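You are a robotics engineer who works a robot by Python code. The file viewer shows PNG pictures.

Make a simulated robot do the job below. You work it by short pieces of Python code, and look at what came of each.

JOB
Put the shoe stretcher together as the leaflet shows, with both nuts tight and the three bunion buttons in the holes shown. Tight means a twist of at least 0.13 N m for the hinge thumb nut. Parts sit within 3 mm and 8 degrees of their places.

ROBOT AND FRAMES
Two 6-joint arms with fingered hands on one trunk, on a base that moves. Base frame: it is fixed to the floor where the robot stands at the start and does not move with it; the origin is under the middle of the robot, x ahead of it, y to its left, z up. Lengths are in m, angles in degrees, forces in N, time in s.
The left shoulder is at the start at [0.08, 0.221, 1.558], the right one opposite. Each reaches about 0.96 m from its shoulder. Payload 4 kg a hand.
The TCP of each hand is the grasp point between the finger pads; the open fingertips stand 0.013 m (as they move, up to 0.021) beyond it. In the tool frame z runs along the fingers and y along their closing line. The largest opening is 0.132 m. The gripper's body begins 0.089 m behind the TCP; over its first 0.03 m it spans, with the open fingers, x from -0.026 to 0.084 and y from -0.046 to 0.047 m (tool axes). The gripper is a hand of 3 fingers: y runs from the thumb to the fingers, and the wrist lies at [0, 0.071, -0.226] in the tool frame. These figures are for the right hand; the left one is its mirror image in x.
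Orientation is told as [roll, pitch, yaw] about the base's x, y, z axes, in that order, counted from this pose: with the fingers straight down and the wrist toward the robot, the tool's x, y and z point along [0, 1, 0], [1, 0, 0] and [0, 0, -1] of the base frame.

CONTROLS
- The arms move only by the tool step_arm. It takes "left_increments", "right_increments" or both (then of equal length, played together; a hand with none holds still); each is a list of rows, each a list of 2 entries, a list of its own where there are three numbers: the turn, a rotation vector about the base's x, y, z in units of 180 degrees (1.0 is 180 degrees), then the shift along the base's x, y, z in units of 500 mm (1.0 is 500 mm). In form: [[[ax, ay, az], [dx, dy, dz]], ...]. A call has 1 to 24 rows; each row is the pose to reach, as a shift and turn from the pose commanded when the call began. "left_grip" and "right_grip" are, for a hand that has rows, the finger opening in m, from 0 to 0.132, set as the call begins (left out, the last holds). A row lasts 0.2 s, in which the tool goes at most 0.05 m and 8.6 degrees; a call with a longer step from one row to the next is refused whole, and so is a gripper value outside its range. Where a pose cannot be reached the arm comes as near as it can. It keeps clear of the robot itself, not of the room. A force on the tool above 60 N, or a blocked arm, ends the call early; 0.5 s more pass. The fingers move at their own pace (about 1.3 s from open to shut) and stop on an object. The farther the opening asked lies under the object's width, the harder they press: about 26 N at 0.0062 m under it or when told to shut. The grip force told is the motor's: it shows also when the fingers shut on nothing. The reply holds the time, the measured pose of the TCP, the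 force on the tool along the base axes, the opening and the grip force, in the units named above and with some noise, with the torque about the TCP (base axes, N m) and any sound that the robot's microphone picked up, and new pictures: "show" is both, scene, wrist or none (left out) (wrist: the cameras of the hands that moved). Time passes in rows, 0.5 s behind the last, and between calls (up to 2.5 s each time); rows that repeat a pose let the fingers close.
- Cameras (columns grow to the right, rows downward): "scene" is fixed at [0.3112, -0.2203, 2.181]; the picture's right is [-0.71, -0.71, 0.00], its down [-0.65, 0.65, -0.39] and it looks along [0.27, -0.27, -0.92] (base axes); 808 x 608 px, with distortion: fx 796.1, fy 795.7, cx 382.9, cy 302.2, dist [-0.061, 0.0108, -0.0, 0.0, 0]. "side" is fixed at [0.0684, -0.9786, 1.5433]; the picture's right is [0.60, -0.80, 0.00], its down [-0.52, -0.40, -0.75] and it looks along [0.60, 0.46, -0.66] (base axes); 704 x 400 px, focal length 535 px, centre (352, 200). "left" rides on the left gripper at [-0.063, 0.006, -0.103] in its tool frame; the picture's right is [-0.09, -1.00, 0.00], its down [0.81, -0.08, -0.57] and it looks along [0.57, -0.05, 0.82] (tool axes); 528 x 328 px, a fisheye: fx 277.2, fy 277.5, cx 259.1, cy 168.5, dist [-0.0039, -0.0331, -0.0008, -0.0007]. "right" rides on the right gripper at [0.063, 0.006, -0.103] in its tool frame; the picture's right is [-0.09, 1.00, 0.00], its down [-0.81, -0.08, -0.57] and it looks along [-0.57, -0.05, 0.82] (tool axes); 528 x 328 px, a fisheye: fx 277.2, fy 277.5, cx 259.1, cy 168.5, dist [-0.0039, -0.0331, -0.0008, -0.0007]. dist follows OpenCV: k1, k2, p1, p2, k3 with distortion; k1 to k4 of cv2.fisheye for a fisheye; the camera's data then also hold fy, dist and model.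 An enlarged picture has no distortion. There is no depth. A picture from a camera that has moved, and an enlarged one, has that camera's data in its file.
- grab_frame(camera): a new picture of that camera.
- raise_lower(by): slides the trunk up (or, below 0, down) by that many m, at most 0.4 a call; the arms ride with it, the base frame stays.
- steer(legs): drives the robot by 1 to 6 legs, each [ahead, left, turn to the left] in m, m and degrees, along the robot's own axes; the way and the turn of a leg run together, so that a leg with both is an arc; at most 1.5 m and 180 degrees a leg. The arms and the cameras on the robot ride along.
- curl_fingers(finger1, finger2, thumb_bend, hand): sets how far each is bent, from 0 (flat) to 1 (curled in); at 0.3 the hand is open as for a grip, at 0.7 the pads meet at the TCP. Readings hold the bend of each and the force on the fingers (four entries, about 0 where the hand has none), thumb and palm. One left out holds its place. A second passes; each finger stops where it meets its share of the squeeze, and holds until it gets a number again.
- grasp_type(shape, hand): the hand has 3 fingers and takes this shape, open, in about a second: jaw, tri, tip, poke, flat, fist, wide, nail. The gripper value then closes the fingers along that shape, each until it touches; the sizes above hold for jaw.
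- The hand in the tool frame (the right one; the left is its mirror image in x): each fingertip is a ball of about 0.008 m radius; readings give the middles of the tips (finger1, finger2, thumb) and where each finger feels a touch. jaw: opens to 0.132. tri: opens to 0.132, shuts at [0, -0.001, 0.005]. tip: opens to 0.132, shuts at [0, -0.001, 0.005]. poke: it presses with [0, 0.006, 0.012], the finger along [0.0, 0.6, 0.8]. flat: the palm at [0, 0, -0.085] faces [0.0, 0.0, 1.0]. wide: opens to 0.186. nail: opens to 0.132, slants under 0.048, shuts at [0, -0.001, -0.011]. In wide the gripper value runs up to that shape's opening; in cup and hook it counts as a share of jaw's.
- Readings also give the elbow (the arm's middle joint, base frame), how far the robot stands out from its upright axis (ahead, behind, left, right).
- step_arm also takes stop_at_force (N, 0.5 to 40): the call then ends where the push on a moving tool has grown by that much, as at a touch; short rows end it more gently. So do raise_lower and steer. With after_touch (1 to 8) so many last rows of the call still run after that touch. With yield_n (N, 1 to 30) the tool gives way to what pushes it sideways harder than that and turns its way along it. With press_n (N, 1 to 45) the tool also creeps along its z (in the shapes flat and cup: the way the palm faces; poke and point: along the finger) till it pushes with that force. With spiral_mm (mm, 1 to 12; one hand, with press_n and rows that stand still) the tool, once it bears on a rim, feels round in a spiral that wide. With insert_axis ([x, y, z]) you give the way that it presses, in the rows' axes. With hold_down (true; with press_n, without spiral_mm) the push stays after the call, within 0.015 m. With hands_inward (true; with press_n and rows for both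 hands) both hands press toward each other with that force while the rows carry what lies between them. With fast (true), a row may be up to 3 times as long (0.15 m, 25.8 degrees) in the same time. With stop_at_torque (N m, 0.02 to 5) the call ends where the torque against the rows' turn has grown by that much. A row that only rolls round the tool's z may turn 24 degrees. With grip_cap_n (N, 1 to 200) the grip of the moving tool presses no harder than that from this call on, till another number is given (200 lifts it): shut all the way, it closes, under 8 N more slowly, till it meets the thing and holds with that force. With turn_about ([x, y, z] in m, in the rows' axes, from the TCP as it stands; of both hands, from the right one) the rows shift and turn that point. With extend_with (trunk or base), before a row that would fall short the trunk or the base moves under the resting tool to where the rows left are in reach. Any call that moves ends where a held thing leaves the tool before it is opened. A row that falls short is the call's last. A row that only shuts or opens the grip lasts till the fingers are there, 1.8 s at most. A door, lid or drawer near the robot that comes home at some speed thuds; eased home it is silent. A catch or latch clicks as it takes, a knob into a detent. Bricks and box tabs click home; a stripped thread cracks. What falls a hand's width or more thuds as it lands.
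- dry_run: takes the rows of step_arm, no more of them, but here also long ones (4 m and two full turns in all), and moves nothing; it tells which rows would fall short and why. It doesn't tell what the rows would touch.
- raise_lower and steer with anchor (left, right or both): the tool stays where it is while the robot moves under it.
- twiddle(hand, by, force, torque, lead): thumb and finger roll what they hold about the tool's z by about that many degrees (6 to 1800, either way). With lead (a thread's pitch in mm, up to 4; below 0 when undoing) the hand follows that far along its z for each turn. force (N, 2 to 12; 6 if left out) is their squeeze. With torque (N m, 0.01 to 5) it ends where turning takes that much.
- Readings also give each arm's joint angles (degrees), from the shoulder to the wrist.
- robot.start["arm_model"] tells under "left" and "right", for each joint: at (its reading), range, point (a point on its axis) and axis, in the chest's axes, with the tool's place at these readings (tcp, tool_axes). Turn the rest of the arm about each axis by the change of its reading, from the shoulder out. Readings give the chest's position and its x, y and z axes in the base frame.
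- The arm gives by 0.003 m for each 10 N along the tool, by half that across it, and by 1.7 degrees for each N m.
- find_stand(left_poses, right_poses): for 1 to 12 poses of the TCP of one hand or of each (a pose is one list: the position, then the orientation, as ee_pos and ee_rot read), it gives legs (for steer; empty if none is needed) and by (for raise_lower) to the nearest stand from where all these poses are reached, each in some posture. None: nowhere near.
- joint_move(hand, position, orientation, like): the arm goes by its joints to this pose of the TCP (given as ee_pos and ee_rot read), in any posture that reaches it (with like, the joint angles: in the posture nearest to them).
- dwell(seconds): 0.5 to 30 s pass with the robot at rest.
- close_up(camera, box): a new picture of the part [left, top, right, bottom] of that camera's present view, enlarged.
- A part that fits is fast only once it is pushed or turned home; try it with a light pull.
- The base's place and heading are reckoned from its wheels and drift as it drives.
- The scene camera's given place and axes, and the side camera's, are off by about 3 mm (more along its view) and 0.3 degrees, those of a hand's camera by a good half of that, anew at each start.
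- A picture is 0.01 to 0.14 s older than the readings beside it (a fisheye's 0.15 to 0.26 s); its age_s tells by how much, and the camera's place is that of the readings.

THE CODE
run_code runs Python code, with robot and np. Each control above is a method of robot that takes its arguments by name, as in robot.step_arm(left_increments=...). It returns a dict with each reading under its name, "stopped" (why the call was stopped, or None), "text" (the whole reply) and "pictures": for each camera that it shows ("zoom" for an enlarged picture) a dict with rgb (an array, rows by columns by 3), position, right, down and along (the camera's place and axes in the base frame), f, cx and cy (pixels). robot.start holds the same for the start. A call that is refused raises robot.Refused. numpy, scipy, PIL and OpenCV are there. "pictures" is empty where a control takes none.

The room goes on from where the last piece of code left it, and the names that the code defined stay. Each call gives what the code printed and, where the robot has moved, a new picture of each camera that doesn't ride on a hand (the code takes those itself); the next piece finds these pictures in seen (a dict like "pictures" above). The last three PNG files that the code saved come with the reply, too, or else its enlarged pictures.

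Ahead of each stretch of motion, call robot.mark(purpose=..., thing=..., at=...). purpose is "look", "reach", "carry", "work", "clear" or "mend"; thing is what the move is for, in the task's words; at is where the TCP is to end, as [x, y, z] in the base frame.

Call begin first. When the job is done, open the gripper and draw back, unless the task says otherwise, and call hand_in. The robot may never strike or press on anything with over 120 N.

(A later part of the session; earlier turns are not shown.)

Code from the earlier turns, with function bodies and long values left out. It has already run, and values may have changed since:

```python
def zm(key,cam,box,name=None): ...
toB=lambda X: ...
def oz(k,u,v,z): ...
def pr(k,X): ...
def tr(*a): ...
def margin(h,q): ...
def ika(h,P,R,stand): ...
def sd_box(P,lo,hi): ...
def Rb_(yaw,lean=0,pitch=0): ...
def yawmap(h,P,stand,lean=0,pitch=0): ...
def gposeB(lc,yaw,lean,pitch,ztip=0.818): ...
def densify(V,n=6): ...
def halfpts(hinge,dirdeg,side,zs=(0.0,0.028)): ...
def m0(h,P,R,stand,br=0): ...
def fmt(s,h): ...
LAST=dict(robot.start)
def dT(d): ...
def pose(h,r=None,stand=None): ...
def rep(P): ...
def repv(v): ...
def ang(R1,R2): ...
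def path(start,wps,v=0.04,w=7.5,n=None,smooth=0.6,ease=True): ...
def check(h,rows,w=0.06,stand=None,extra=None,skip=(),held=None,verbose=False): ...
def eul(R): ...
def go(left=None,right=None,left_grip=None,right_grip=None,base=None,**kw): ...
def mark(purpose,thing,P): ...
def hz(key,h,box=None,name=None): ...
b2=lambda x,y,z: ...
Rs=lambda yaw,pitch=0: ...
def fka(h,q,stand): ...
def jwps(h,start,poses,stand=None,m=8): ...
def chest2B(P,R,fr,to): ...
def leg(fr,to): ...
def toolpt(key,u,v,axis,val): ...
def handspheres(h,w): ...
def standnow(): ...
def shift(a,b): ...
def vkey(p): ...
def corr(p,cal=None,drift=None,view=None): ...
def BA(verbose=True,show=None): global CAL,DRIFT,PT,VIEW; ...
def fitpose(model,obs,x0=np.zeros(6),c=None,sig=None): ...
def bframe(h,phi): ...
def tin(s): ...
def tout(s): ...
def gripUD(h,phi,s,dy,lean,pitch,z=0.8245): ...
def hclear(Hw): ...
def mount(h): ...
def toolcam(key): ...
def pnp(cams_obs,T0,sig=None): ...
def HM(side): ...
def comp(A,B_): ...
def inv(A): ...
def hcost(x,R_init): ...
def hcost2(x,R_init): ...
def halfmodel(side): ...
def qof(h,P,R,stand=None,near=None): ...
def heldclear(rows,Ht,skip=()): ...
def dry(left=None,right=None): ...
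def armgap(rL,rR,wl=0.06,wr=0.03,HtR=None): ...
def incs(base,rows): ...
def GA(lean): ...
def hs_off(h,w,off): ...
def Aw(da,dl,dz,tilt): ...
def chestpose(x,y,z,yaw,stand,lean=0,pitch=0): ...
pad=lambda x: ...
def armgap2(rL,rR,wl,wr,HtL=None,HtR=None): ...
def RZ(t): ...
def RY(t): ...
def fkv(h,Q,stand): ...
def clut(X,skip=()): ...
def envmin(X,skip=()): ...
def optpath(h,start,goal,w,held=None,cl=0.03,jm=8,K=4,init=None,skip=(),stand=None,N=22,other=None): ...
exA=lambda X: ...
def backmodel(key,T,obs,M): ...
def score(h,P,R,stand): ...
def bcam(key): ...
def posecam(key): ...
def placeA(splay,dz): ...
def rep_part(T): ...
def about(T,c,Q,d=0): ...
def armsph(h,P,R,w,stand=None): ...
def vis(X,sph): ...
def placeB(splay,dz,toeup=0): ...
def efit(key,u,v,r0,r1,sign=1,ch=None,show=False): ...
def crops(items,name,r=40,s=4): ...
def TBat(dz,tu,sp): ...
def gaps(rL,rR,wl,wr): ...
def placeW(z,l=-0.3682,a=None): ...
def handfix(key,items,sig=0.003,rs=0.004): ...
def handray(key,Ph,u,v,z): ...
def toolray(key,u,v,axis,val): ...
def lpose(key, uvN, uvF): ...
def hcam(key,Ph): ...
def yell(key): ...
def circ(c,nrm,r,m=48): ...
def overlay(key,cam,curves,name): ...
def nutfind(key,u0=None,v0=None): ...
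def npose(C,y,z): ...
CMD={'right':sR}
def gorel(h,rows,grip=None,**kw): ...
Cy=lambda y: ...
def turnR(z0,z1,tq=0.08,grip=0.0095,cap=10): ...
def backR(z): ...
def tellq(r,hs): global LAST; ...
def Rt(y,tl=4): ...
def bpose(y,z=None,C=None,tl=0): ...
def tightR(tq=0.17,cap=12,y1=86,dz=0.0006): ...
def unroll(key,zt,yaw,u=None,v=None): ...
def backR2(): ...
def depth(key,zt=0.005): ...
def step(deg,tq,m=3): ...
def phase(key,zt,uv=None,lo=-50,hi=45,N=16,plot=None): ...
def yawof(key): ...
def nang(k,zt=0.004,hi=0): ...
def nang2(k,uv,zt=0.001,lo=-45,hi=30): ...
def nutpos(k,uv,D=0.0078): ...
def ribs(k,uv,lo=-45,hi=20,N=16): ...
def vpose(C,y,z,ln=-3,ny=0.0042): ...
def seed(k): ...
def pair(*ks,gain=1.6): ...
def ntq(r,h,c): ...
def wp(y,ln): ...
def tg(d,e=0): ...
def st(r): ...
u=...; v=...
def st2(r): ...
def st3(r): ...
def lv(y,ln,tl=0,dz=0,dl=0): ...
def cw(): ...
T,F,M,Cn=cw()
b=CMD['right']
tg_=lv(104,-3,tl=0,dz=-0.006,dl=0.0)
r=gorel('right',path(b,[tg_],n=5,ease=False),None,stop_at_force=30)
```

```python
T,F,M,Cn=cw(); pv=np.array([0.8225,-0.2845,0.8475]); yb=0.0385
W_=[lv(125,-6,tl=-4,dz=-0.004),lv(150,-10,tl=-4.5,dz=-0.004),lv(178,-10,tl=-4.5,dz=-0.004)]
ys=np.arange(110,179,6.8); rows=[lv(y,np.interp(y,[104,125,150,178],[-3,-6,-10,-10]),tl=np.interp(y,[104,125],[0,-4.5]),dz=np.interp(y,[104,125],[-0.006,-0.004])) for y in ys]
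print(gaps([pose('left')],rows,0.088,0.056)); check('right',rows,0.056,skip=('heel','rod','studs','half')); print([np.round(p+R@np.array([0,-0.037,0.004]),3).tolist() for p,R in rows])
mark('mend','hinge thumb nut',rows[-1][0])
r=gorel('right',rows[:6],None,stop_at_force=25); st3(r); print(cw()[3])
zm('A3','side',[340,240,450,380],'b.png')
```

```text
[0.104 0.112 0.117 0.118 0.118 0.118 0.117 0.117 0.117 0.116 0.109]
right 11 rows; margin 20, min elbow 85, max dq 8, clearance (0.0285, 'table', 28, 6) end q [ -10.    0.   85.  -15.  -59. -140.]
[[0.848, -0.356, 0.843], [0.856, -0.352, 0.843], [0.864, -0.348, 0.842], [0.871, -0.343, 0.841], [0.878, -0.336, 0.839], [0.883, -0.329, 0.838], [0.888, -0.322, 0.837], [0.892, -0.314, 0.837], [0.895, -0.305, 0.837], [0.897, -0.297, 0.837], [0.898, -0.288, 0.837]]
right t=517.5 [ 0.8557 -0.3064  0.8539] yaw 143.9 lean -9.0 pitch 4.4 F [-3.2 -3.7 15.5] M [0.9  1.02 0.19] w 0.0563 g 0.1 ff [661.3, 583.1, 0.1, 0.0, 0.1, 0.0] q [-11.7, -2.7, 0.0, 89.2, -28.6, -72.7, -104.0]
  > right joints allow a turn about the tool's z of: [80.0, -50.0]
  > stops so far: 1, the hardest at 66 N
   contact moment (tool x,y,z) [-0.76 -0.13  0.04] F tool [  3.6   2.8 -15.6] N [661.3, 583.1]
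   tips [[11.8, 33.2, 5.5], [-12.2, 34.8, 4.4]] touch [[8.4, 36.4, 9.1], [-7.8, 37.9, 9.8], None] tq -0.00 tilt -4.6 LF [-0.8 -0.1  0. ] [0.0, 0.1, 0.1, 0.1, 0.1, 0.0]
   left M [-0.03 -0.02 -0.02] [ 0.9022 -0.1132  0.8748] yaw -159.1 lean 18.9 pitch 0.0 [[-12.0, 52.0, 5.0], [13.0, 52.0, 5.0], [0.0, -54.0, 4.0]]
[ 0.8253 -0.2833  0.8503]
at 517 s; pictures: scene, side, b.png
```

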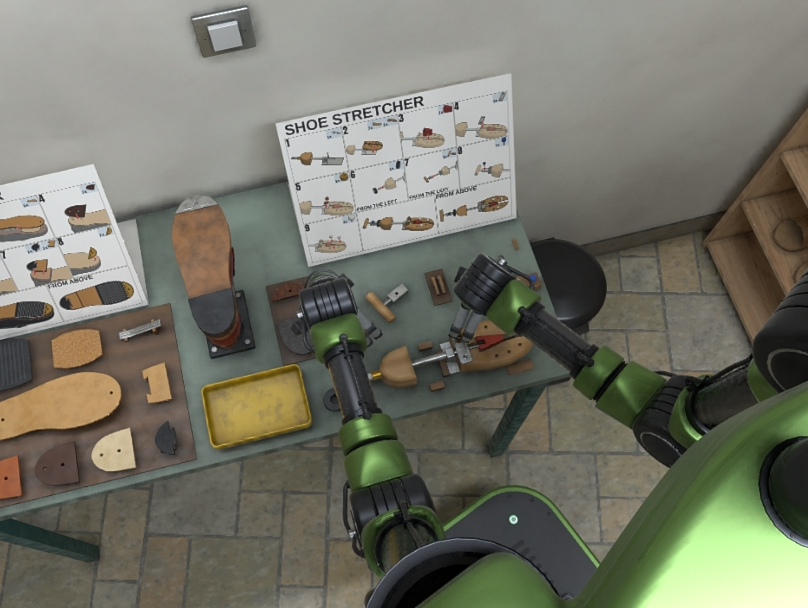

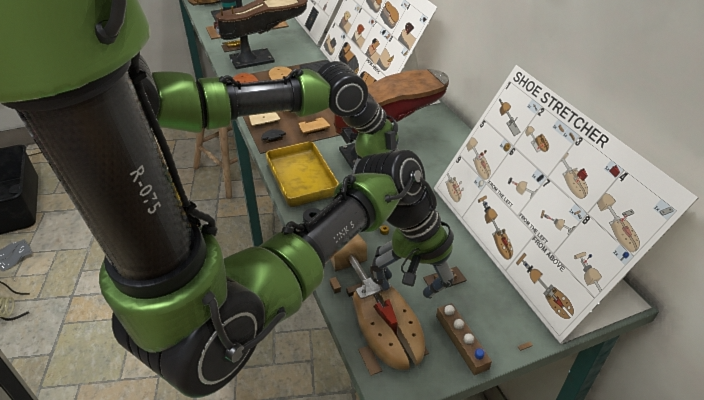

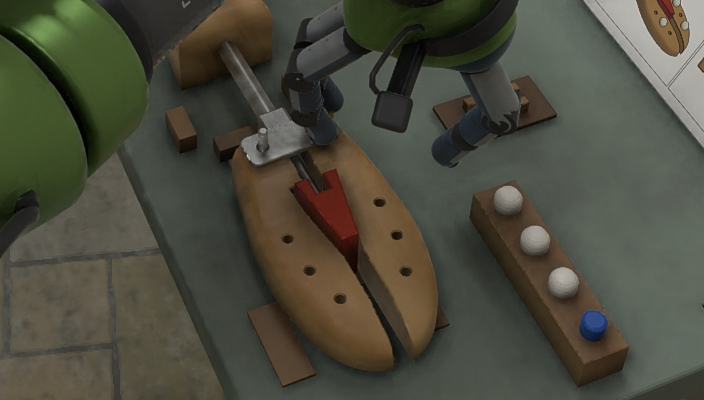

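```python
r=gorel('right',rows[6:],None,stop_at_force=25); st3(r); print(cw()[3])
T1=lv(178,-10,tl=1.0,dz=-0.008); print(eul(T1[1]),gaps([pose('left')],[lv(178,-10,tl=14,dz=-0.008)],0.088,0.056))
r=gorel('right',path(CMD['right'],[T1],n=4,ease=False),None,stop_at_force=32); st3(r); print(cw()[3])
zm('A4','side',[340,240,450,380],'b.png'); zm('A5','scene',[420,315,545,395],'a.png')
```

```text
right t=519.3 [ 0.8647 -0.2852  0.8545] yaw 177.4 lean -4.6 pitch 9.0 F [ 0.6 -3.7 16.4] M [-0.1   1.01  0.09] w 0.057 g 0.0 ff [611.0, 542.3, 0.0, 0.1, 0.1, 0.0] q [-10.7, -0.7, 0.0, 87.2, -16.4, -59.5, -139.2]
  > right joints allow a turn about the tool's z of: [110.0, -20.0]
  > stops so far: 1, the hardest at 66 N
   contact moment (tool x,y,z) [-0.33  0.12  0.1 ] F tool [  2.5   1.9 -16.5] N [611.0, 542.3]
   tips [[11.6, 35.9, 5.2], [-11.5, 35.6, 5.3]] touch [[8.5, 39.1, 10.2], [-7.9, 39.9, 11.7], None] tq -0.06 tilt -4.1 LF [-0.1  0.5 -0.4] [0.1, 0.0, 0.0, 0.0, 0.1, 0.1]
   left M [-0.03  0.01  0.  ] [ 0.9021 -0.113   0.8746] yaw -159.1 lean 18.9 pitch 0.0 [[-12.0, 52.0, 5.0], [13.0, 52.0, 5.0], [0.0, -54.0, 4.0]]
[ 0.824  -0.2826  0.85  ]
yaw 178.0 lean 0.7 pitch 10.0 [0.061]
right t=520.5 [ 0.8683 -0.284   0.8532] yaw 178.5 lean -1.8 pitch 8.8 F [ 1.3 -5.2 24.5] M [1.39 1.34 0.25] w 0.0583 g 0.1 ff [720.2, 637.5, 0.0, 0.0, 0.0, 0.0] q [-11.9, 0.6, 0.0, 85.7, -18.3, -60.6, -139.7]
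  > right joints allow a turn about the tool's z of: [110.0, -20.0]
  > stops so far: 1, the hardest at 66 N
   contact moment (tool x,y,z) [-0.36 -1.36 -0.23] F tool [  4.6   2.3 -24.6] N [720.2, 637.5]
   tips [[11.7, 36.3, 6.6], [-12.4, 37.6, 5.8]] touch [[8.6, 41.4, 8.6], [-7.3, 40.9, 11.2], None] tq 0.04 tilt -1.5 LF [ 0.   0.  -0.2] [0.0, 0.1, 0.1, 0.1, 0.0, 0.1]
   left M [-0.02  0.03 -0.01] [ 0.902  -0.1136  0.8748] yaw -159.2 lean 18.9 pitch -0.0 [[-12.0, 52.0, 5.0], [13.0, 52.0, 5.0], [0.0, -54.0, 4.0]]
[ 0.8261 -0.2826  0.8498]
at 521 s; pictures: scene, side, b.png, a.png
```

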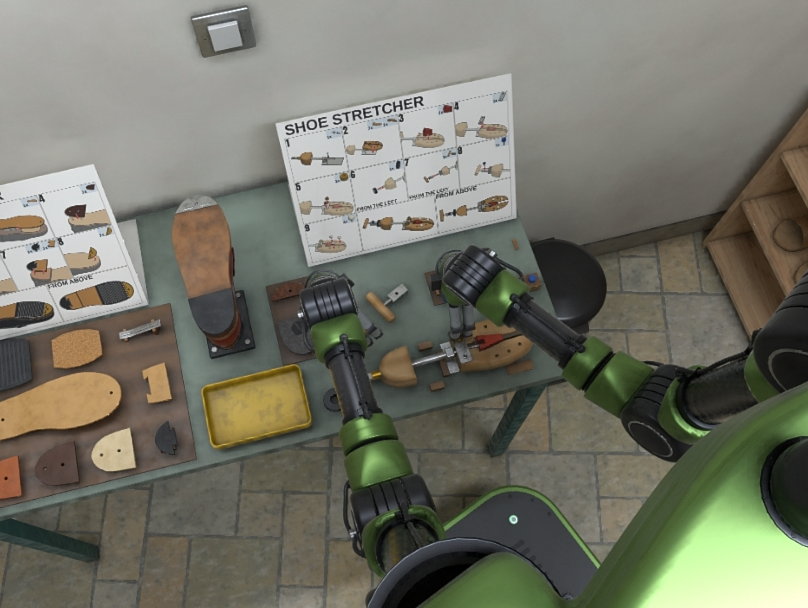

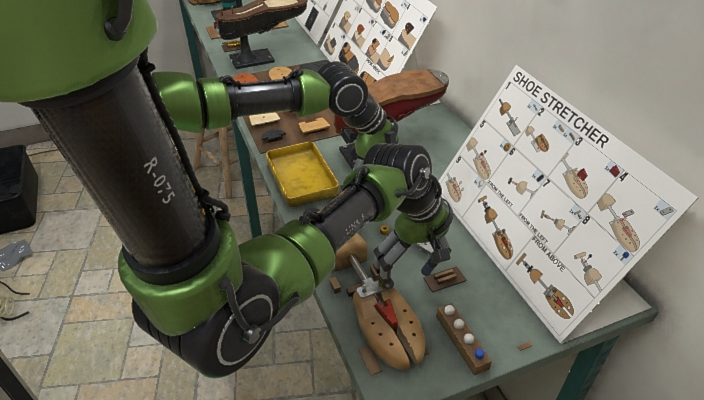

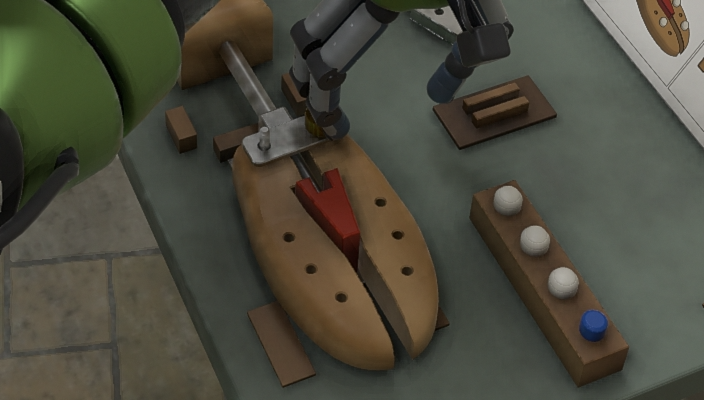

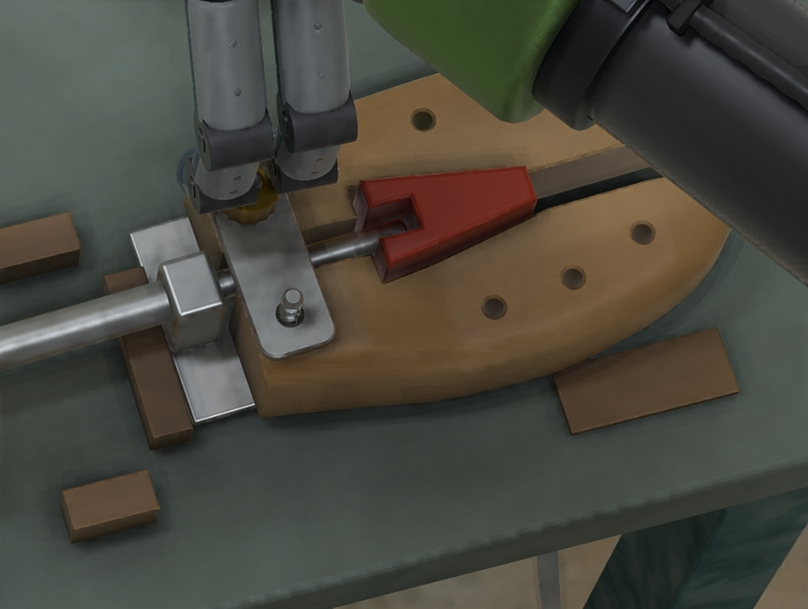

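```python
T1=lv(178,-10,tl=7.0,dz=-0.011)
r=gorel('right',path(CMD['right'],[T1],n=4,ease=False),None,stop_at_force=22); st3(r); print(cw()[3])
zm('A6','side',[340,240,450,380],'b.png'); zm('A7','side',[372,265,412,300],'a.png')
```

```text
right t=521.9 [ 0.8695 -0.2816  0.8536] yaw 179.9 lean 1.3 pitch 9.4 F [  3.  -12.3  27.7] M [2.96 1.61 0.51] w 0.0594 g 0.0 ff [850.5, 756.4, 0.1, 0.1, 0.0, 0.0] q [-13.4, 2.1, 0.0, 84.0, -20.1, -62.0, -140.6]
  > right joints allow a turn about the tool's z of: [110.0, -20.0]
  > stops so far: 1, the hardest at 66 N
   contact moment (tool x,y,z) [-0.44 -2.96 -0.49] F tool [ 12.9   1.5 -27.5] N [850.5, 756.4]
   tips [[12.1, 38.0, 6.3], [-12.4, 37.6, 5.8]] touch [[8.0, 41.5, 8.6], [-9.1, 41.1, 12.1], None] tq 0.02 tilt 1.3 LF [-0.1  0.3  0.7] [0.0, 0.0, 0.0, 0.0, 0.0, 0.0]
   left M [-0.04 -0.01  0.  ] [ 0.9012 -0.1132  0.8748] yaw -159.2 lean 18.9 pitch -0.0 [[-12.0, 52.0, 5.0], [13.0, 52.0, 5.0], [0.0, -54.0, 4.0]]
[ 0.8271 -0.2818  0.8501]
at 522 s; pictures: scene, side, b.png, a.png
```

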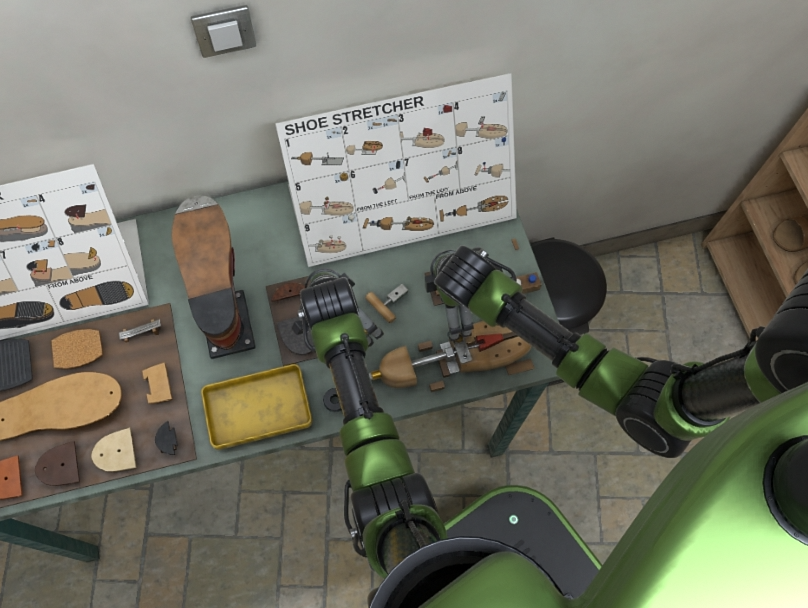

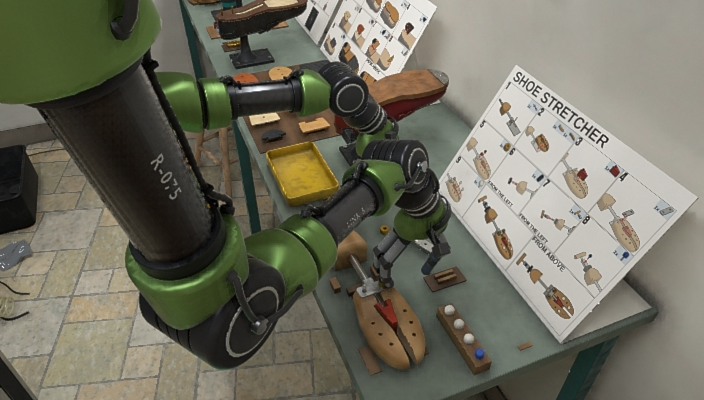

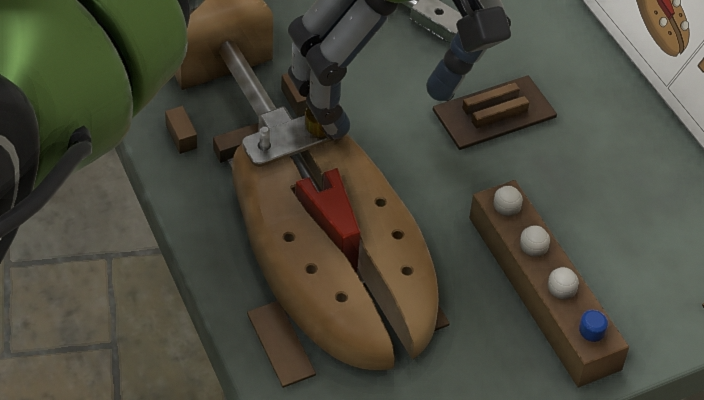

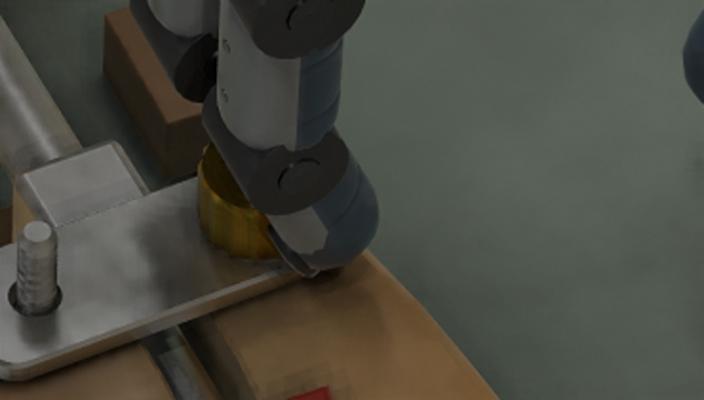

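```python
z=hz('A8','left',None,'a.png'); u,v=pr('A8',np.array([0.826,-0.283,0.848])); print(u,v)
hz('A9','left',[int(u-30),int(min(v-30,268)),int(u+30),int(min(v+30,328))],'b.png'); hz('A10','right',[310,115,390,180],'c.png')
```

```text
Traceback (most recent call last):
  File "code265", line 1, in <module>
    z=hz('A8','left',None,'a.png'); u,v=pr('A8',np.array([0.826,-0.283,0.848])); print(u,v)
                                    ^^^
ValueError: not enough values to unpack (expected 2, got 1)
at 522 s; pictures: a.png
```

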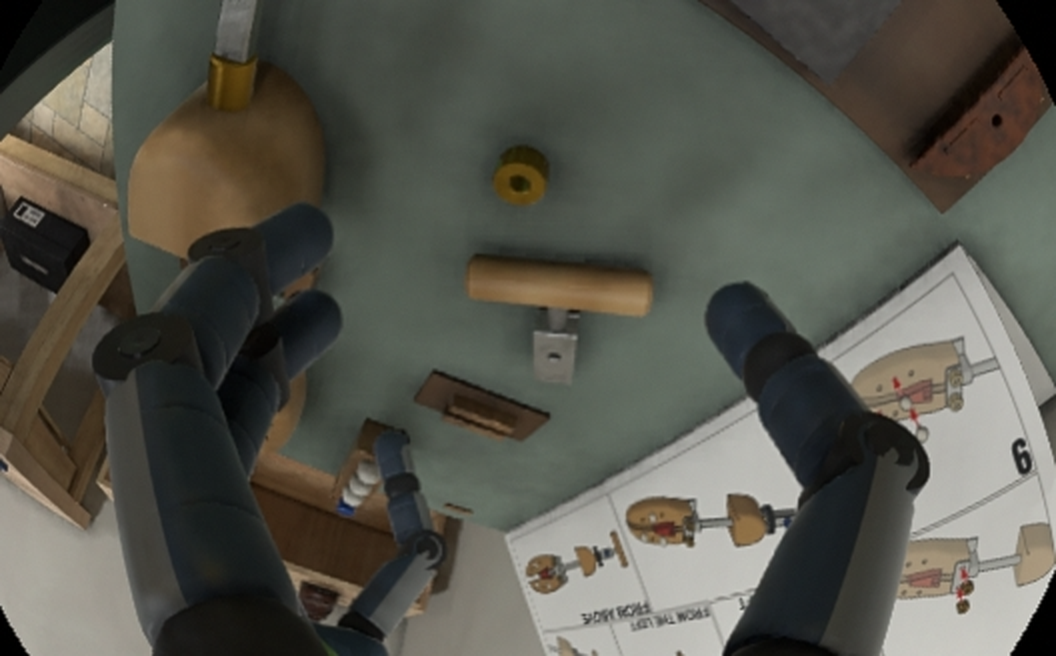

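```python
hz('A10','right',[310,115,390,180])
T1=lv(178,-11,tl=-4.0,dz=-0.001)
r=gorel('right',path(CMD['right'],[T1],n=4,ease=False),None); st3(r); print(cw()[3])
hz('A11','right',[310,115,390,180]); pair('A10','A11'); zm('A12','side',[372,265,412,300],'b.png'); zm('A13','scene',[420,315,545,395],'c.png')
RR=[lv(178,-11,tl=t,dz=0) for t in (-12,-4,4)]
best=[]
for l0 in (-0.312,-0.33):
  for yw in (180,200,225,250,270,300):
    for ln in (0,15,30,40):
      for pt in (-25,-35,-45):
        Rl=Rb_(yw,ln,pt); Pl=np.array([0.786,l0,0.838])-Rl[:,2]*0.012; ss=ika('left',Pl,Rl,standnow())
        if not ss: continue
        m=max(margin('left',s[0]) for s in ss)
        if m<5: continue
        best.append((min(gaps([(Pl,Rl)],[x],0.0,0.056)[0] for x in RR),l0,yw,ln,pt,round(m),round(np.degrees(np.arccos(-Rl[2,2])))))
best.sort(reverse=True); print(best[:25]); print([b_ for b_ in best if b_[-1]<=38][:10])
```

```text
right t=523.3 [ 0.8642 -0.2865  0.8548] yaw 177.5 lean -4.2 pitch 9.4 F [-0.9 -1.5 10. ] M [-0.16  0.64  0.08] w 0.0556 g 0.0 ff [587.1, 528.8, 0.0, 0.0, 0.0, 0.0] q [-10.7, -0.5, 0.0, 87.2, -16.2, -60.2, -139.5]
  > right joints allow a turn about the tool's z of: [110.0, -20.0]
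  > stops so far: 1, the hardest at 66 N
   contact moment (tool x,y,z) [-0.23  0.18  0.02] F tool [ 0.9  2.5 -9.8] N [587.1, 528.8]
   tips [[11.9, 34.8, 6.5], [-12.2, 36.9, 5.6]] touch [[9.2, 38.4, 10.7], [-8.0, 38.7, 10.7], None] tq 0.02 tilt -3.7 LF [-0.9  0.3  0.6] [0.1, 0.0, 0.0, 0.0, 0.0, 0.1]
   left M [ 0.01  0.01 -0.01] [ 0.9021 -0.1119  0.8753] yaw -159.1 lean 18.8 pitch 0.1 [[-12.0, 52.0, 5.0], [13.0, 52.0, 5.0], [0.0, -54.0, 4.0]]
[ 0.8245 -0.2841  0.8507]
[(np.float64(0.031), -0.33, 250, 40, -45, 47, 57), (np.float64(0.031), -0.33, 250, 30, -45, 43, 52), (np.float64(0.03), -0.33, 250, 15, -45, 38, 47), (np.float64(0.03), -0.33, 250, 0, -45, 32, 45), (np.float64(0.029), -0.33, 250, 40, -35, 53, 51), (np.float64(0.028), -0.33, 270, 30, -45, 46, 52), (np.float64(0.028), -0.33, 250, 30, -35, 48, 45), (np.float64(0.027), -0.33, 270, 40, -45, 50, 57), (np.float64(0.027), -0.33, 270, 30, -35, 48, 45), (np.float64(0.027), -0.33, 225, 40, -45, 45, 57), (np.float64(0.026), -0.312, 250, 0, -45, 33, 45), (np.float64(0.026), -0.33, 270, 40, -35, 55, 51), (np.float64(0.026), -0.33, 250, 40, -25, 58, 46), (np.float64(0.026), -0.33, 225, 30, -45, 42, 52), (np.float64(0.025), -0.312, 250, 15, -45, 40, 47), (np.float64(0.025), -0.312, 225, 40, -45, 48, 57), (np.float64(0.025), -0.312, 225, 30, -45, 44, 52), (np.float64(0.025), -0.33, 180, 0, -45, 37, 45), (np.float64(0.024), -0.312, 225, 15, -45, 40, 47), (np.float64(0.024), -0.33, 270, 0, -45, 28, 45), (np.float64(0.024), -0.33, 225, 0, -45, 34, 45), (np.float64(0.023), -0.312, 270, 0, -45, 29, 45), (np.float64(0.023), -0.312, 250, 30, -45, 46, 52), (np.float64(0.023), -0.312, 225, 40, -35, 54, 51), (np.float64(0.023), -0.312, 225, 0, -45, 36, 45)]
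[(np.float64(0.022), -0.312, 250, 15, -35, 43, 38), (np.float64(0.022), -0.33, 250, 30, -25, 52, 38), (np.float64(0.021), -0.312, 250, 30, -25, 54, 38), (np.float64(0.02), -0.312, 225, 15, -35, 44, 38), (np.float64(0.018), -0.312, 225, 0, -35, 39, 35), (np.float64(0.018), -0.33, 225, 0, -35, 37, 35), (np.float64(0.017), -0.33, 225, 15, -35, 42, 38), (np.float64(0.016), -0.312, 225, 30, -25, 55, 38), (np.float64(0.015), -0.312, 270, 30, -25, 44, 38), (np.float64(0.014), -0.312, 250, 0, -35, 33, 35)]
at 523 s; pictures: scene, side, a.png, b.png, c.png
```

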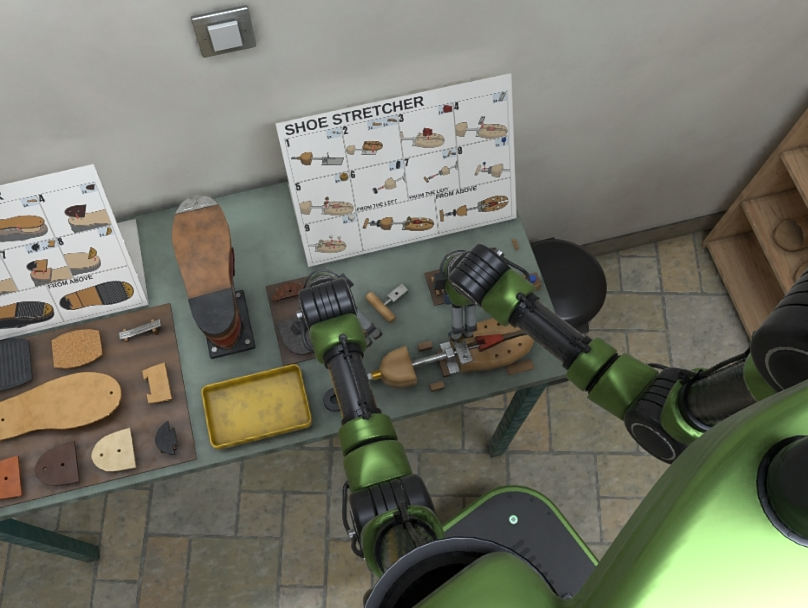

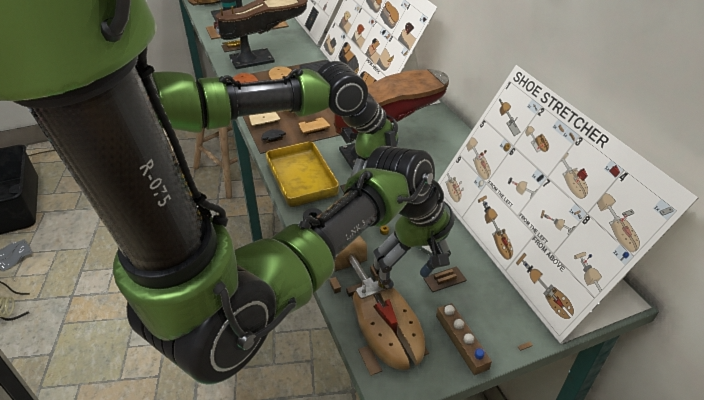

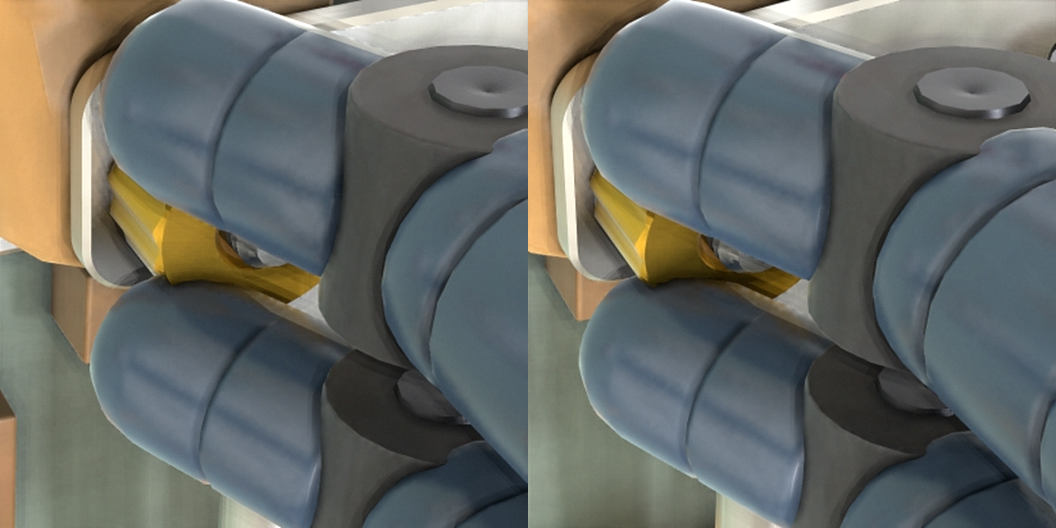

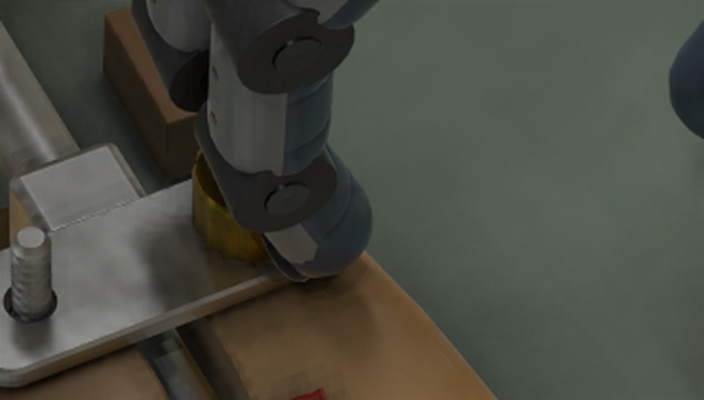

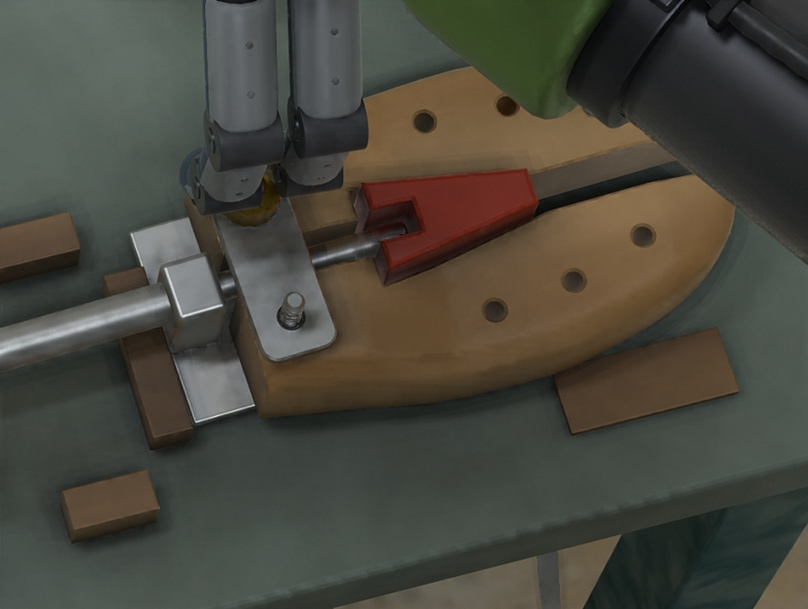

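```python
for nm,u,v,z in [('SN',294,301,0.8557),('plateN',196,421,0.803),('plateF',131,234,0.803),('linkN_toe',335,340,0.8422),('linkN_heel',268,358,0.8422),('wedge backN',389,262,0.841),('wedge backF',363,184,0.841),('wedge tipN',538,201,0.841),('B1',495,310,0.8306),('B3',643,235,0.8306),('A1',425,121,0.8306),('spot',372,310,0.838),('rod',0,348,0.8257)]:
    print(nm,oz('A13',u,v,z))
```

```text
SN [ 0.7892 -0.2858  0.8557]
plateN [ 0.7782 -0.2588  0.803 ]
plateF [ 0.8366 -0.2567  0.803 ]
linkN_toe [ 0.7796 -0.296   0.8422]
linkN_heel [ 0.7793 -0.2767  0.8422]
wedge backN [ 0.798  -0.3175  0.841 ]
wedge backF [ 0.8219 -0.3174  0.841 ]
wedge tipN [ 0.8046 -0.3631  0.841 ]
B1 [ 0.7802 -0.344   0.8306]
B3 [ 0.7908 -0.3909  0.8306]
A1 [ 0.839  -0.3422  0.8306]
spot [ 0.7866 -0.3094  0.838 ]
rod [ 0.806  -0.2083  0.8257]
at 523 s; pictures: none, as the robot has not moved
```

```python
S_=handspheres('left',0.0); spot=np.array([0.788,-0.312,0.838]); stud=np.array([[0.7892,-0.2858,z] for z in np.arange(0.842,0.8535,0.002)])
res=[]
for yw in (225,240,255,270,285):
  for ln in (-10,0,10,20):
    for pt in (-30,-38):
        Rl=Rb_(yw,ln,pt); C=S_[:,:3]@Rl.T; low=np.argmin(C[:,2]-S_[:,3]); Pl=spot+[0,0,S_[low,3]]-C[low]; X=C+Pl
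        ds=(np.linalg.norm(X[:,None]-stud[None],axis=2)-S_[:,3,None]-0.003).min(); ss=ika('left',Pl,Rl,standnow())
        if not ss: continue
        res.append((round(min(ds,min(gaps([(Pl,Rl)],[x],0.0,0.056)[0] for x in RR)),3),round(ds,3),yw,ln,pt,low,round(max(margin('left',s[0]) for s in ss))))
res.sort(reverse=True); print(res[:14])
```

```text
[(np.float64(0.006), np.float64(0.009), 255, -10, -38, np.int64(22), 27), (np.float64(0.004), np.float64(0.01), 240, 0, -38, np.int64(22), 38), (np.float64(0.004), np.float64(0.006), 240, 10, -38, np.int64(22), 43), (np.float64(0.004), np.float64(0.004), 255, 0, -38, np.int64(22), 32), (np.float64(0.004), np.float64(0.004), 240, 20, -30, np.int64(22), 50), (np.float64(0.003), np.float64(0.014), 240, -10, -38, np.int64(22), 32), (np.float64(0.003), np.float64(0.009), 225, 20, -38, np.int64(22), 46), (np.float64(0.003), np.float64(0.003), 270, -10, -38, np.int64(22), 22), (np.float64(0.003), np.float64(0.003), 240, 20, -38, np.int64(22), 47), (np.float64(0.001), np.float64(0.015), 225, -10, -38, np.int64(22), 37), (np.float64(0.001), np.float64(0.013), 225, 10, -38, np.int64(22), 42), (np.float64(0.0), np.float64(0.015), 225, 0, -38, np.int64(22), 39), (np.float64(-0.0), np.float64(0.014), 240, -10, -30, np.int64(22), 32), (np.float64(-0.0), np.float64(-0.0), 255, 10, -38, np.int64(22), 39)]
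at 523 s; pictures: none, as the robot has not moved
```

```python
RR=[lv(178,-11,tl=t,dz=0) for t in (-9,-4,2)]; wed=np.array([[a,l,0.841] for l in np.arange(-0.363,-0.316,0.004) for a in np.arange(np.interp(l,[-0.363,-0.317],[0.8046,0.798]),0.82,0.003)])
res=[]
for sp in ([0.787,-0.322,0.837],[0.788,-0.334,0.835]):
 for yw in (225,240,255,270):
  for ln in (-10,0,10,20):
    for pt in (-30,-38,-45):
        Rl=Rb_(yw,ln,pt); C=S_[:,:3]@Rl.T; low=np.argmin(C[:,2]-S_[:,3]); Pl=np.array(sp)+[0,0,S_[low,3]]-C[low]; X=C+Pl
        ds=(np.linalg.norm(X[:,None]-stud[None],axis=2)-S_[:,3,None]-0.003).min(); dw=(np.linalg.norm(X[:,None]-wed[None],axis=2)-S_[:,3,None]).min(); ss=ika('left',Pl,Rl,standnow())
        if not ss: continue
        res.append((float(round(min(ds,min(gaps([(Pl,Rl)],[x],0.0,0.056)[0] for x in RR)),3)),float(round(dw,3)),sp[1],yw,ln,pt,round(max(margin('left',s[0]) for s in ss))))
res.sort(reverse=True); print(res[:24])
```

```text
[(0.017, 0.005, -0.334, 270, -10, -45, 23), (0.016, 0.003, -0.334, 225, -10, -45, 33), (0.014, 0.005, -0.334, 255, -10, -45, 26), (0.014, 0.005, -0.334, 240, -10, -45, 30), (0.013, 0.005, -0.334, 255, 0, -45, 31), (0.012, 0.005, -0.334, 255, -10, -38, 26), (0.012, 0.005, -0.334, 225, 0, -45, 35), (0.011, 0.005, -0.334, 240, 0, -45, 35), (0.011, 0.005, -0.334, 240, -10, -38, 31), (0.011, 0.004, -0.322, 255, -10, -45, 26), (0.01, 0.005, -0.334, 240, 10, -45, 38), (0.01, 0.004, -0.322, 225, -10, -45, 34), (0.01, 0.003, -0.334, 270, 0, -45, 29), (0.009, 0.005, -0.334, 225, 10, -45, 38), (0.009, 0.004, -0.322, 255, 0, -45, 32), (0.009, 0.004, -0.322, 255, -10, -38, 26), (0.009, 0.004, -0.322, 240, -10, -45, 31), (0.009, 0.004, -0.334, 240, 20, -45, 41), (0.009, 0.002, -0.334, 225, -10, -38, 35), (0.008, 0.004, -0.322, 270, -10, -45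, 23), (0.008, 0.004, -0.322, 240, 10, -45, 39), (0.008, 0.004, -0.322, 240, 0, -45, 36), (0.008, 0.003, -0.334, 255, 10, -45, 38), (0.007, 0.005, -0.334, 240, 0, -38, 36)]
at 523 s; pictures: none, as the robot has not moved
```

```python
Rl=Rb_(240,-10,-42); C=S_[:,:3]@Rl.T; low=np.argmin(C[:,2]-S_[:,3]); sp=np.array([0.787,-0.331,0.8355]); Pl=sp+[0,0,S_[low,3]]-C[low]; print(Pl)
s0=CMD['left']; pre=Pl+np.array([-0.022,0,0.02])
rows=path(s0,[(np.array([0.85,-0.105,0.905]),Rb_(210,15,-8)),(np.array([0.76,-0.16,0.905]),Rb_(225,8,-28)),(np.array([0.725,-0.26,0.885]),Rb_(236,-2,-40)),(np.array([0.74,-0.322,0.876]),Rl),(pre,Rl)],v=0.04)
print(len(rows),gaps(rows,[pose('right')],0.03,0.056)); check('left',rows,0.03,skip=('heel','rod','studs','half','ring'))
for P_,R_ in rows: X=S_[:,:3]@R_.T+P_; print(np.round(P_,3),'heel %.3f stud %.3f'%((sd_box(X,[0.77,-0.203,0.79],[0.838,-0.135,0.858])-S_[:,3]).min(),(np.linalg.norm(X[:,None]-stud[None],axis=2)-S_[:,3,None]-0.003).min()))
print(dry(left=rows) if True else '')
```

```text
[ 0.7943 -0.3324  0.8568]
12 [0.111 0.117 0.111 0.1   0.092 0.083 0.074 0.066 0.047 0.033 0.027 0.023]
left 12 rows; margin 22, min elbow 59, max dq 19, clearance (0.0488, 'table', 22, 11) end q [-75.  10.  59. -75. -88. -40.]
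[ 0.884 -0.112  0.885] heel 0.040 stud 0.171
[ 0.855 -0.11   0.899] heel 0.036 stud 0.165
[ 0.828 -0.119  0.905] heel 0.034 stud 0.151
[ 0.802 -0.134  0.905] heel 0.029 stud 0.134
[ 0.777 -0.151  0.905] heel 0.028 stud 0.120
[ 0.757 -0.175  0.902] heel 0.031 stud 0.101
[ 0.744 -0.207  0.896] heel 0.033 stud 0.076
[ 0.733 -0.242  0.889] heel 0.045 stud 0.057
[ 0.731 -0.277  0.883] heel 0.071 stud 0.048
[ 0.742 -0.31   0.878] heel 0.093 stud 0.040
[ 0.76  -0.326  0.877] heel 0.104 stud 0.036
[ 0.772 -0.332  0.877] heel 0.110 stud 0.037
every row is in reach
True
at 523 s; pictures: scene, side
```

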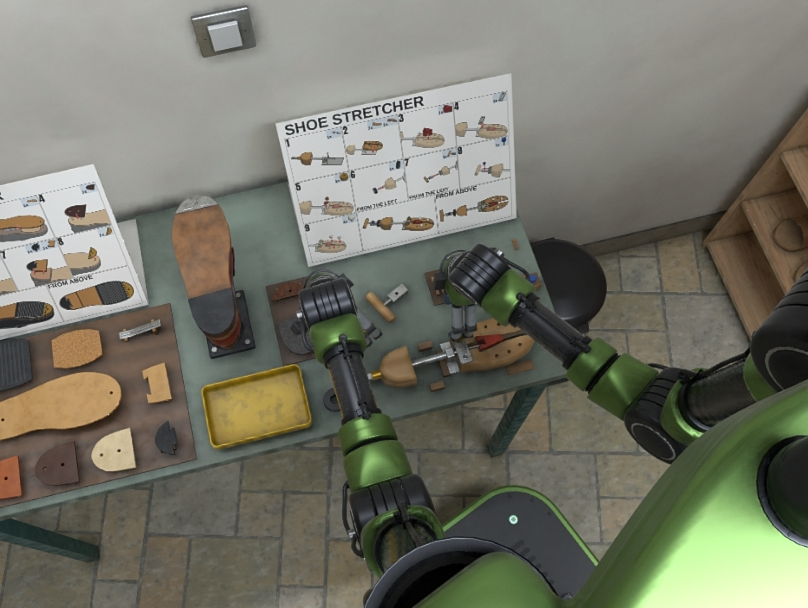

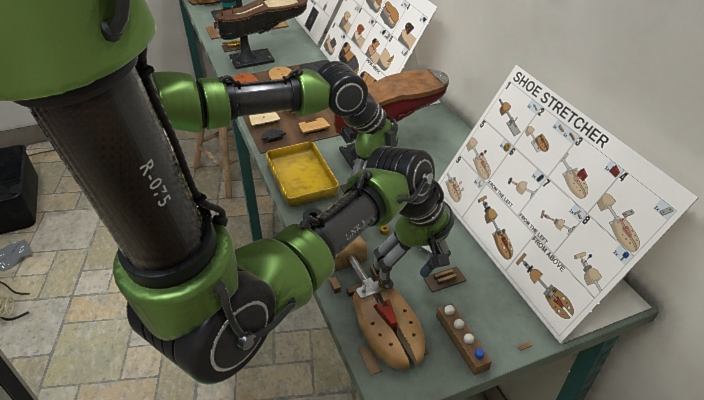

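```python
mark('mend','frame',Pl)
r=gorel('left',rows,0.004,grip_cap_n=200); tellq(r,['right'])
zm('B0','side',[320,230,450,380],'b.png'); zm('B1','scene',[420,315,545,400],'a.png'); hz('B2','left',None,'c.png')
```

```text
left t=526.3 [ 0.7745 -0.3281  0.8754] yaw -115.1 lean -10.0 pitch -41.8 F [-0.4  0.3 -0.2] M [-0.04  0.02 -0.01] w 0.0073 g 2.6 ff [0.1, 0.0, 0.1, 0.0, 0.0, 0.0] q [-74.8, 9.8, 0.0, 60.6, -75.1, -87.9, -40.3]
  > left joints allow a turn about the tool's z of: [100.0, -10.0]
  > stops so far: 1, the hardest at 66 N
r t=526.3 [ 0.8655 -0.2866  0.854 ] yaw 177.2 lean -4.2 pitch 9.1 F [ 1.2 -1.1  7.7] Mz 0.04 w 0.0579 g 0.0 ff [594.3, 532.0, 0.0, 0.0, 0.1, 0.0]
at 526 s; pictures: scene, side, b.png, a.png, c.png
```

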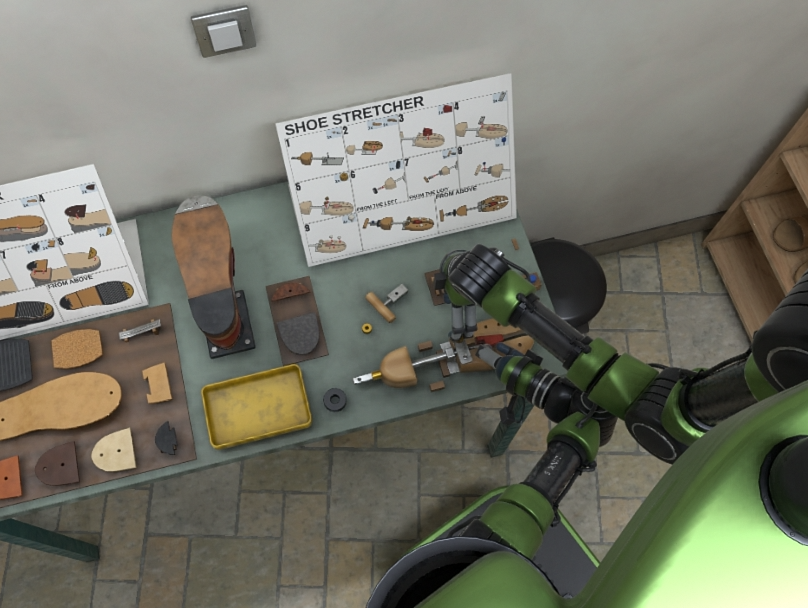

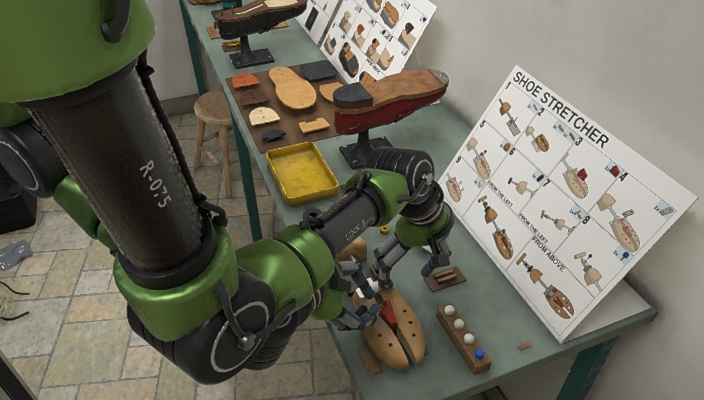

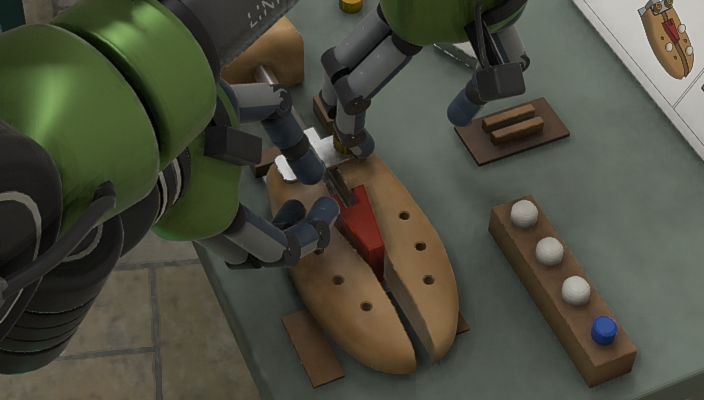

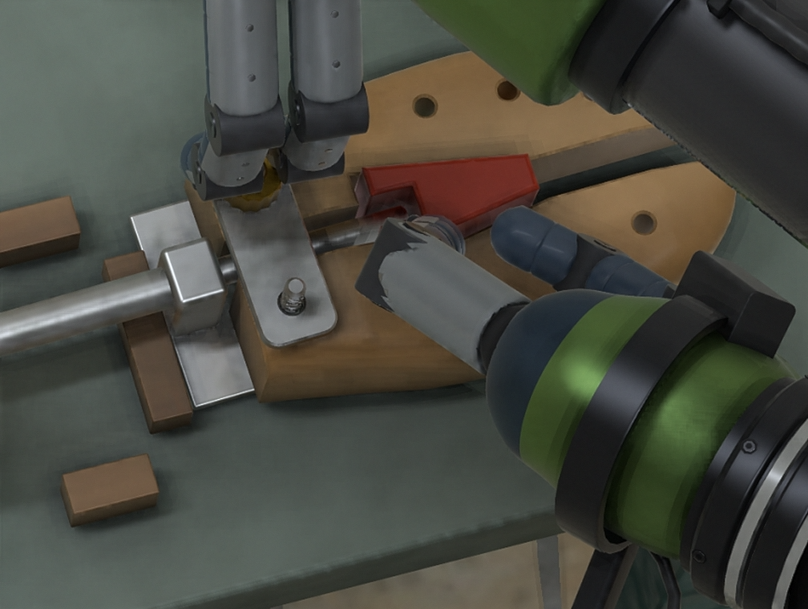

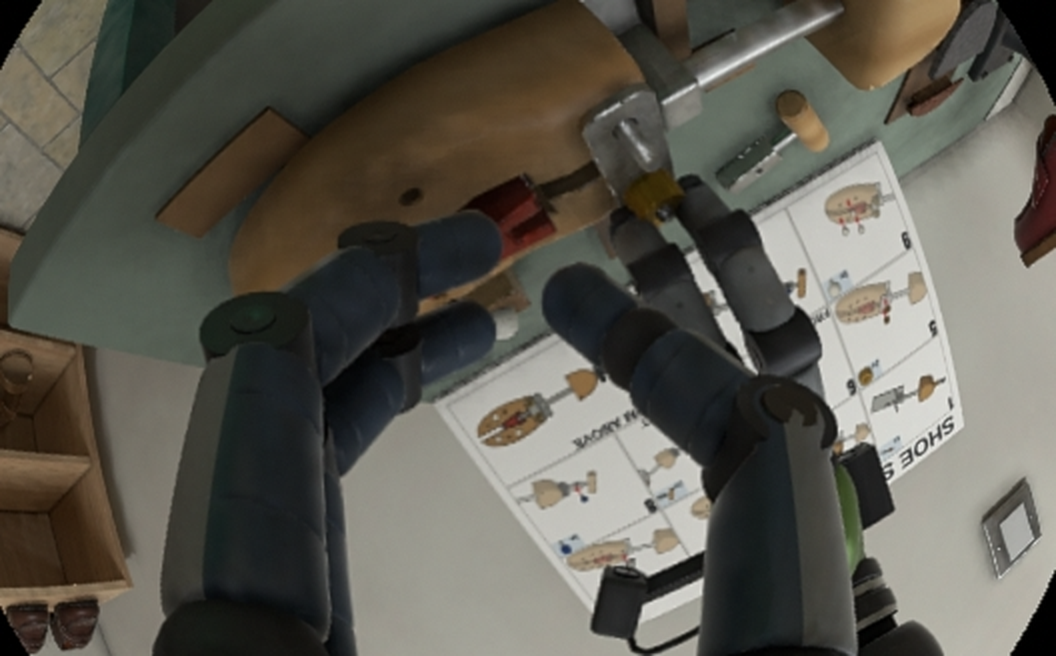

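```python
hz('B3','left',[290,70,370,135],'c.png')
r=gorel('left',path(CMD['left'],[(Pl+[-0.002,0,0.01],Rl)],n=2,ease=False),None)
r=gorel('left',[(Pl+[-0.001,0,0.01-0.004*(i+1)],Rl) for i in range(6)],None,stop_at_force=12); print(r.get('left_touch'),r['left_fingertips']); tellq(r,['right'])
zm('B4','side',[320,230,450,380],'b.png'); hz('B5','left',None,'a.png')
```

```text
left t=527.3 [ 0.793  -0.331   0.8661] yaw -115.1 lean -10.0 pitch -41.8 F [-0.8 -0.5 -0.2] M [-0.   -0.01  0.01] w 0.0046 g 0.1 ff [0.0, 0.0, 0.1, 0.1, 0.1, 0.1] q [-72.8, 13.0, 0.0, 54.3, -76.0, -85.3, -37.8]
  > left joints allow a turn about the tool's z of: [100.0, -10.0]
  > stops so far: 1, the hardest at 66 N
left t=529.2 [ 0.7947 -0.3325  0.8546] yaw -114.8 lean -9.6 pitch -42.3 F [-2.2  1.4  7.4] M [-0.01  0.03  0.03] w 0.0035 g 0.0 ff [4.2, 3.4, 0.0, 0.1, 0.0, 0.1] q [-72.9, 15.0, 0.0, 48.9, -76.4, -84.5, -33.9]
STOPPED: stopped in row 6 (left hand): the force on the tool changed by as much as was asked; the commanded pose now lies on the row's line, as far along as the tool got
  > left joints allow a turn about the tool's z of: [100.0, -20.0]
  > stops so far: 1, the hardest at 66 N
  > stopped in row 6 (left hand): the force on the tool changed by as much as was asked; the commanded pose now lies on the row's line, as far along as the tool got
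[[-0.0129, 0.0061, 0.0142], [0.0076, 0.0143, 0.0104], None] [[-0.0119, 0.0075, 0.0052], [0.0118, 0.0077, 0.0049], [0.0002, -0.01, 0.0042]]
r t=529.2 [ 0.8657 -0.2865  0.8542] yaw 177.4 lean -4.1 pitch 9.1 F [-1.1 -1.9  1.9] Mz 0.1 w 0.0582 g 0.1 ff [598.6, 535.7, 0.0, 0.0, 0.1, 0.1] stopped in row 6 (left hand): the force on the tool changed by as much as was asked; the commanded pose now lies on the row's line, as far along as the tool got
at 529 s; pictures: scene, side, c.png, b.png, a.png
```

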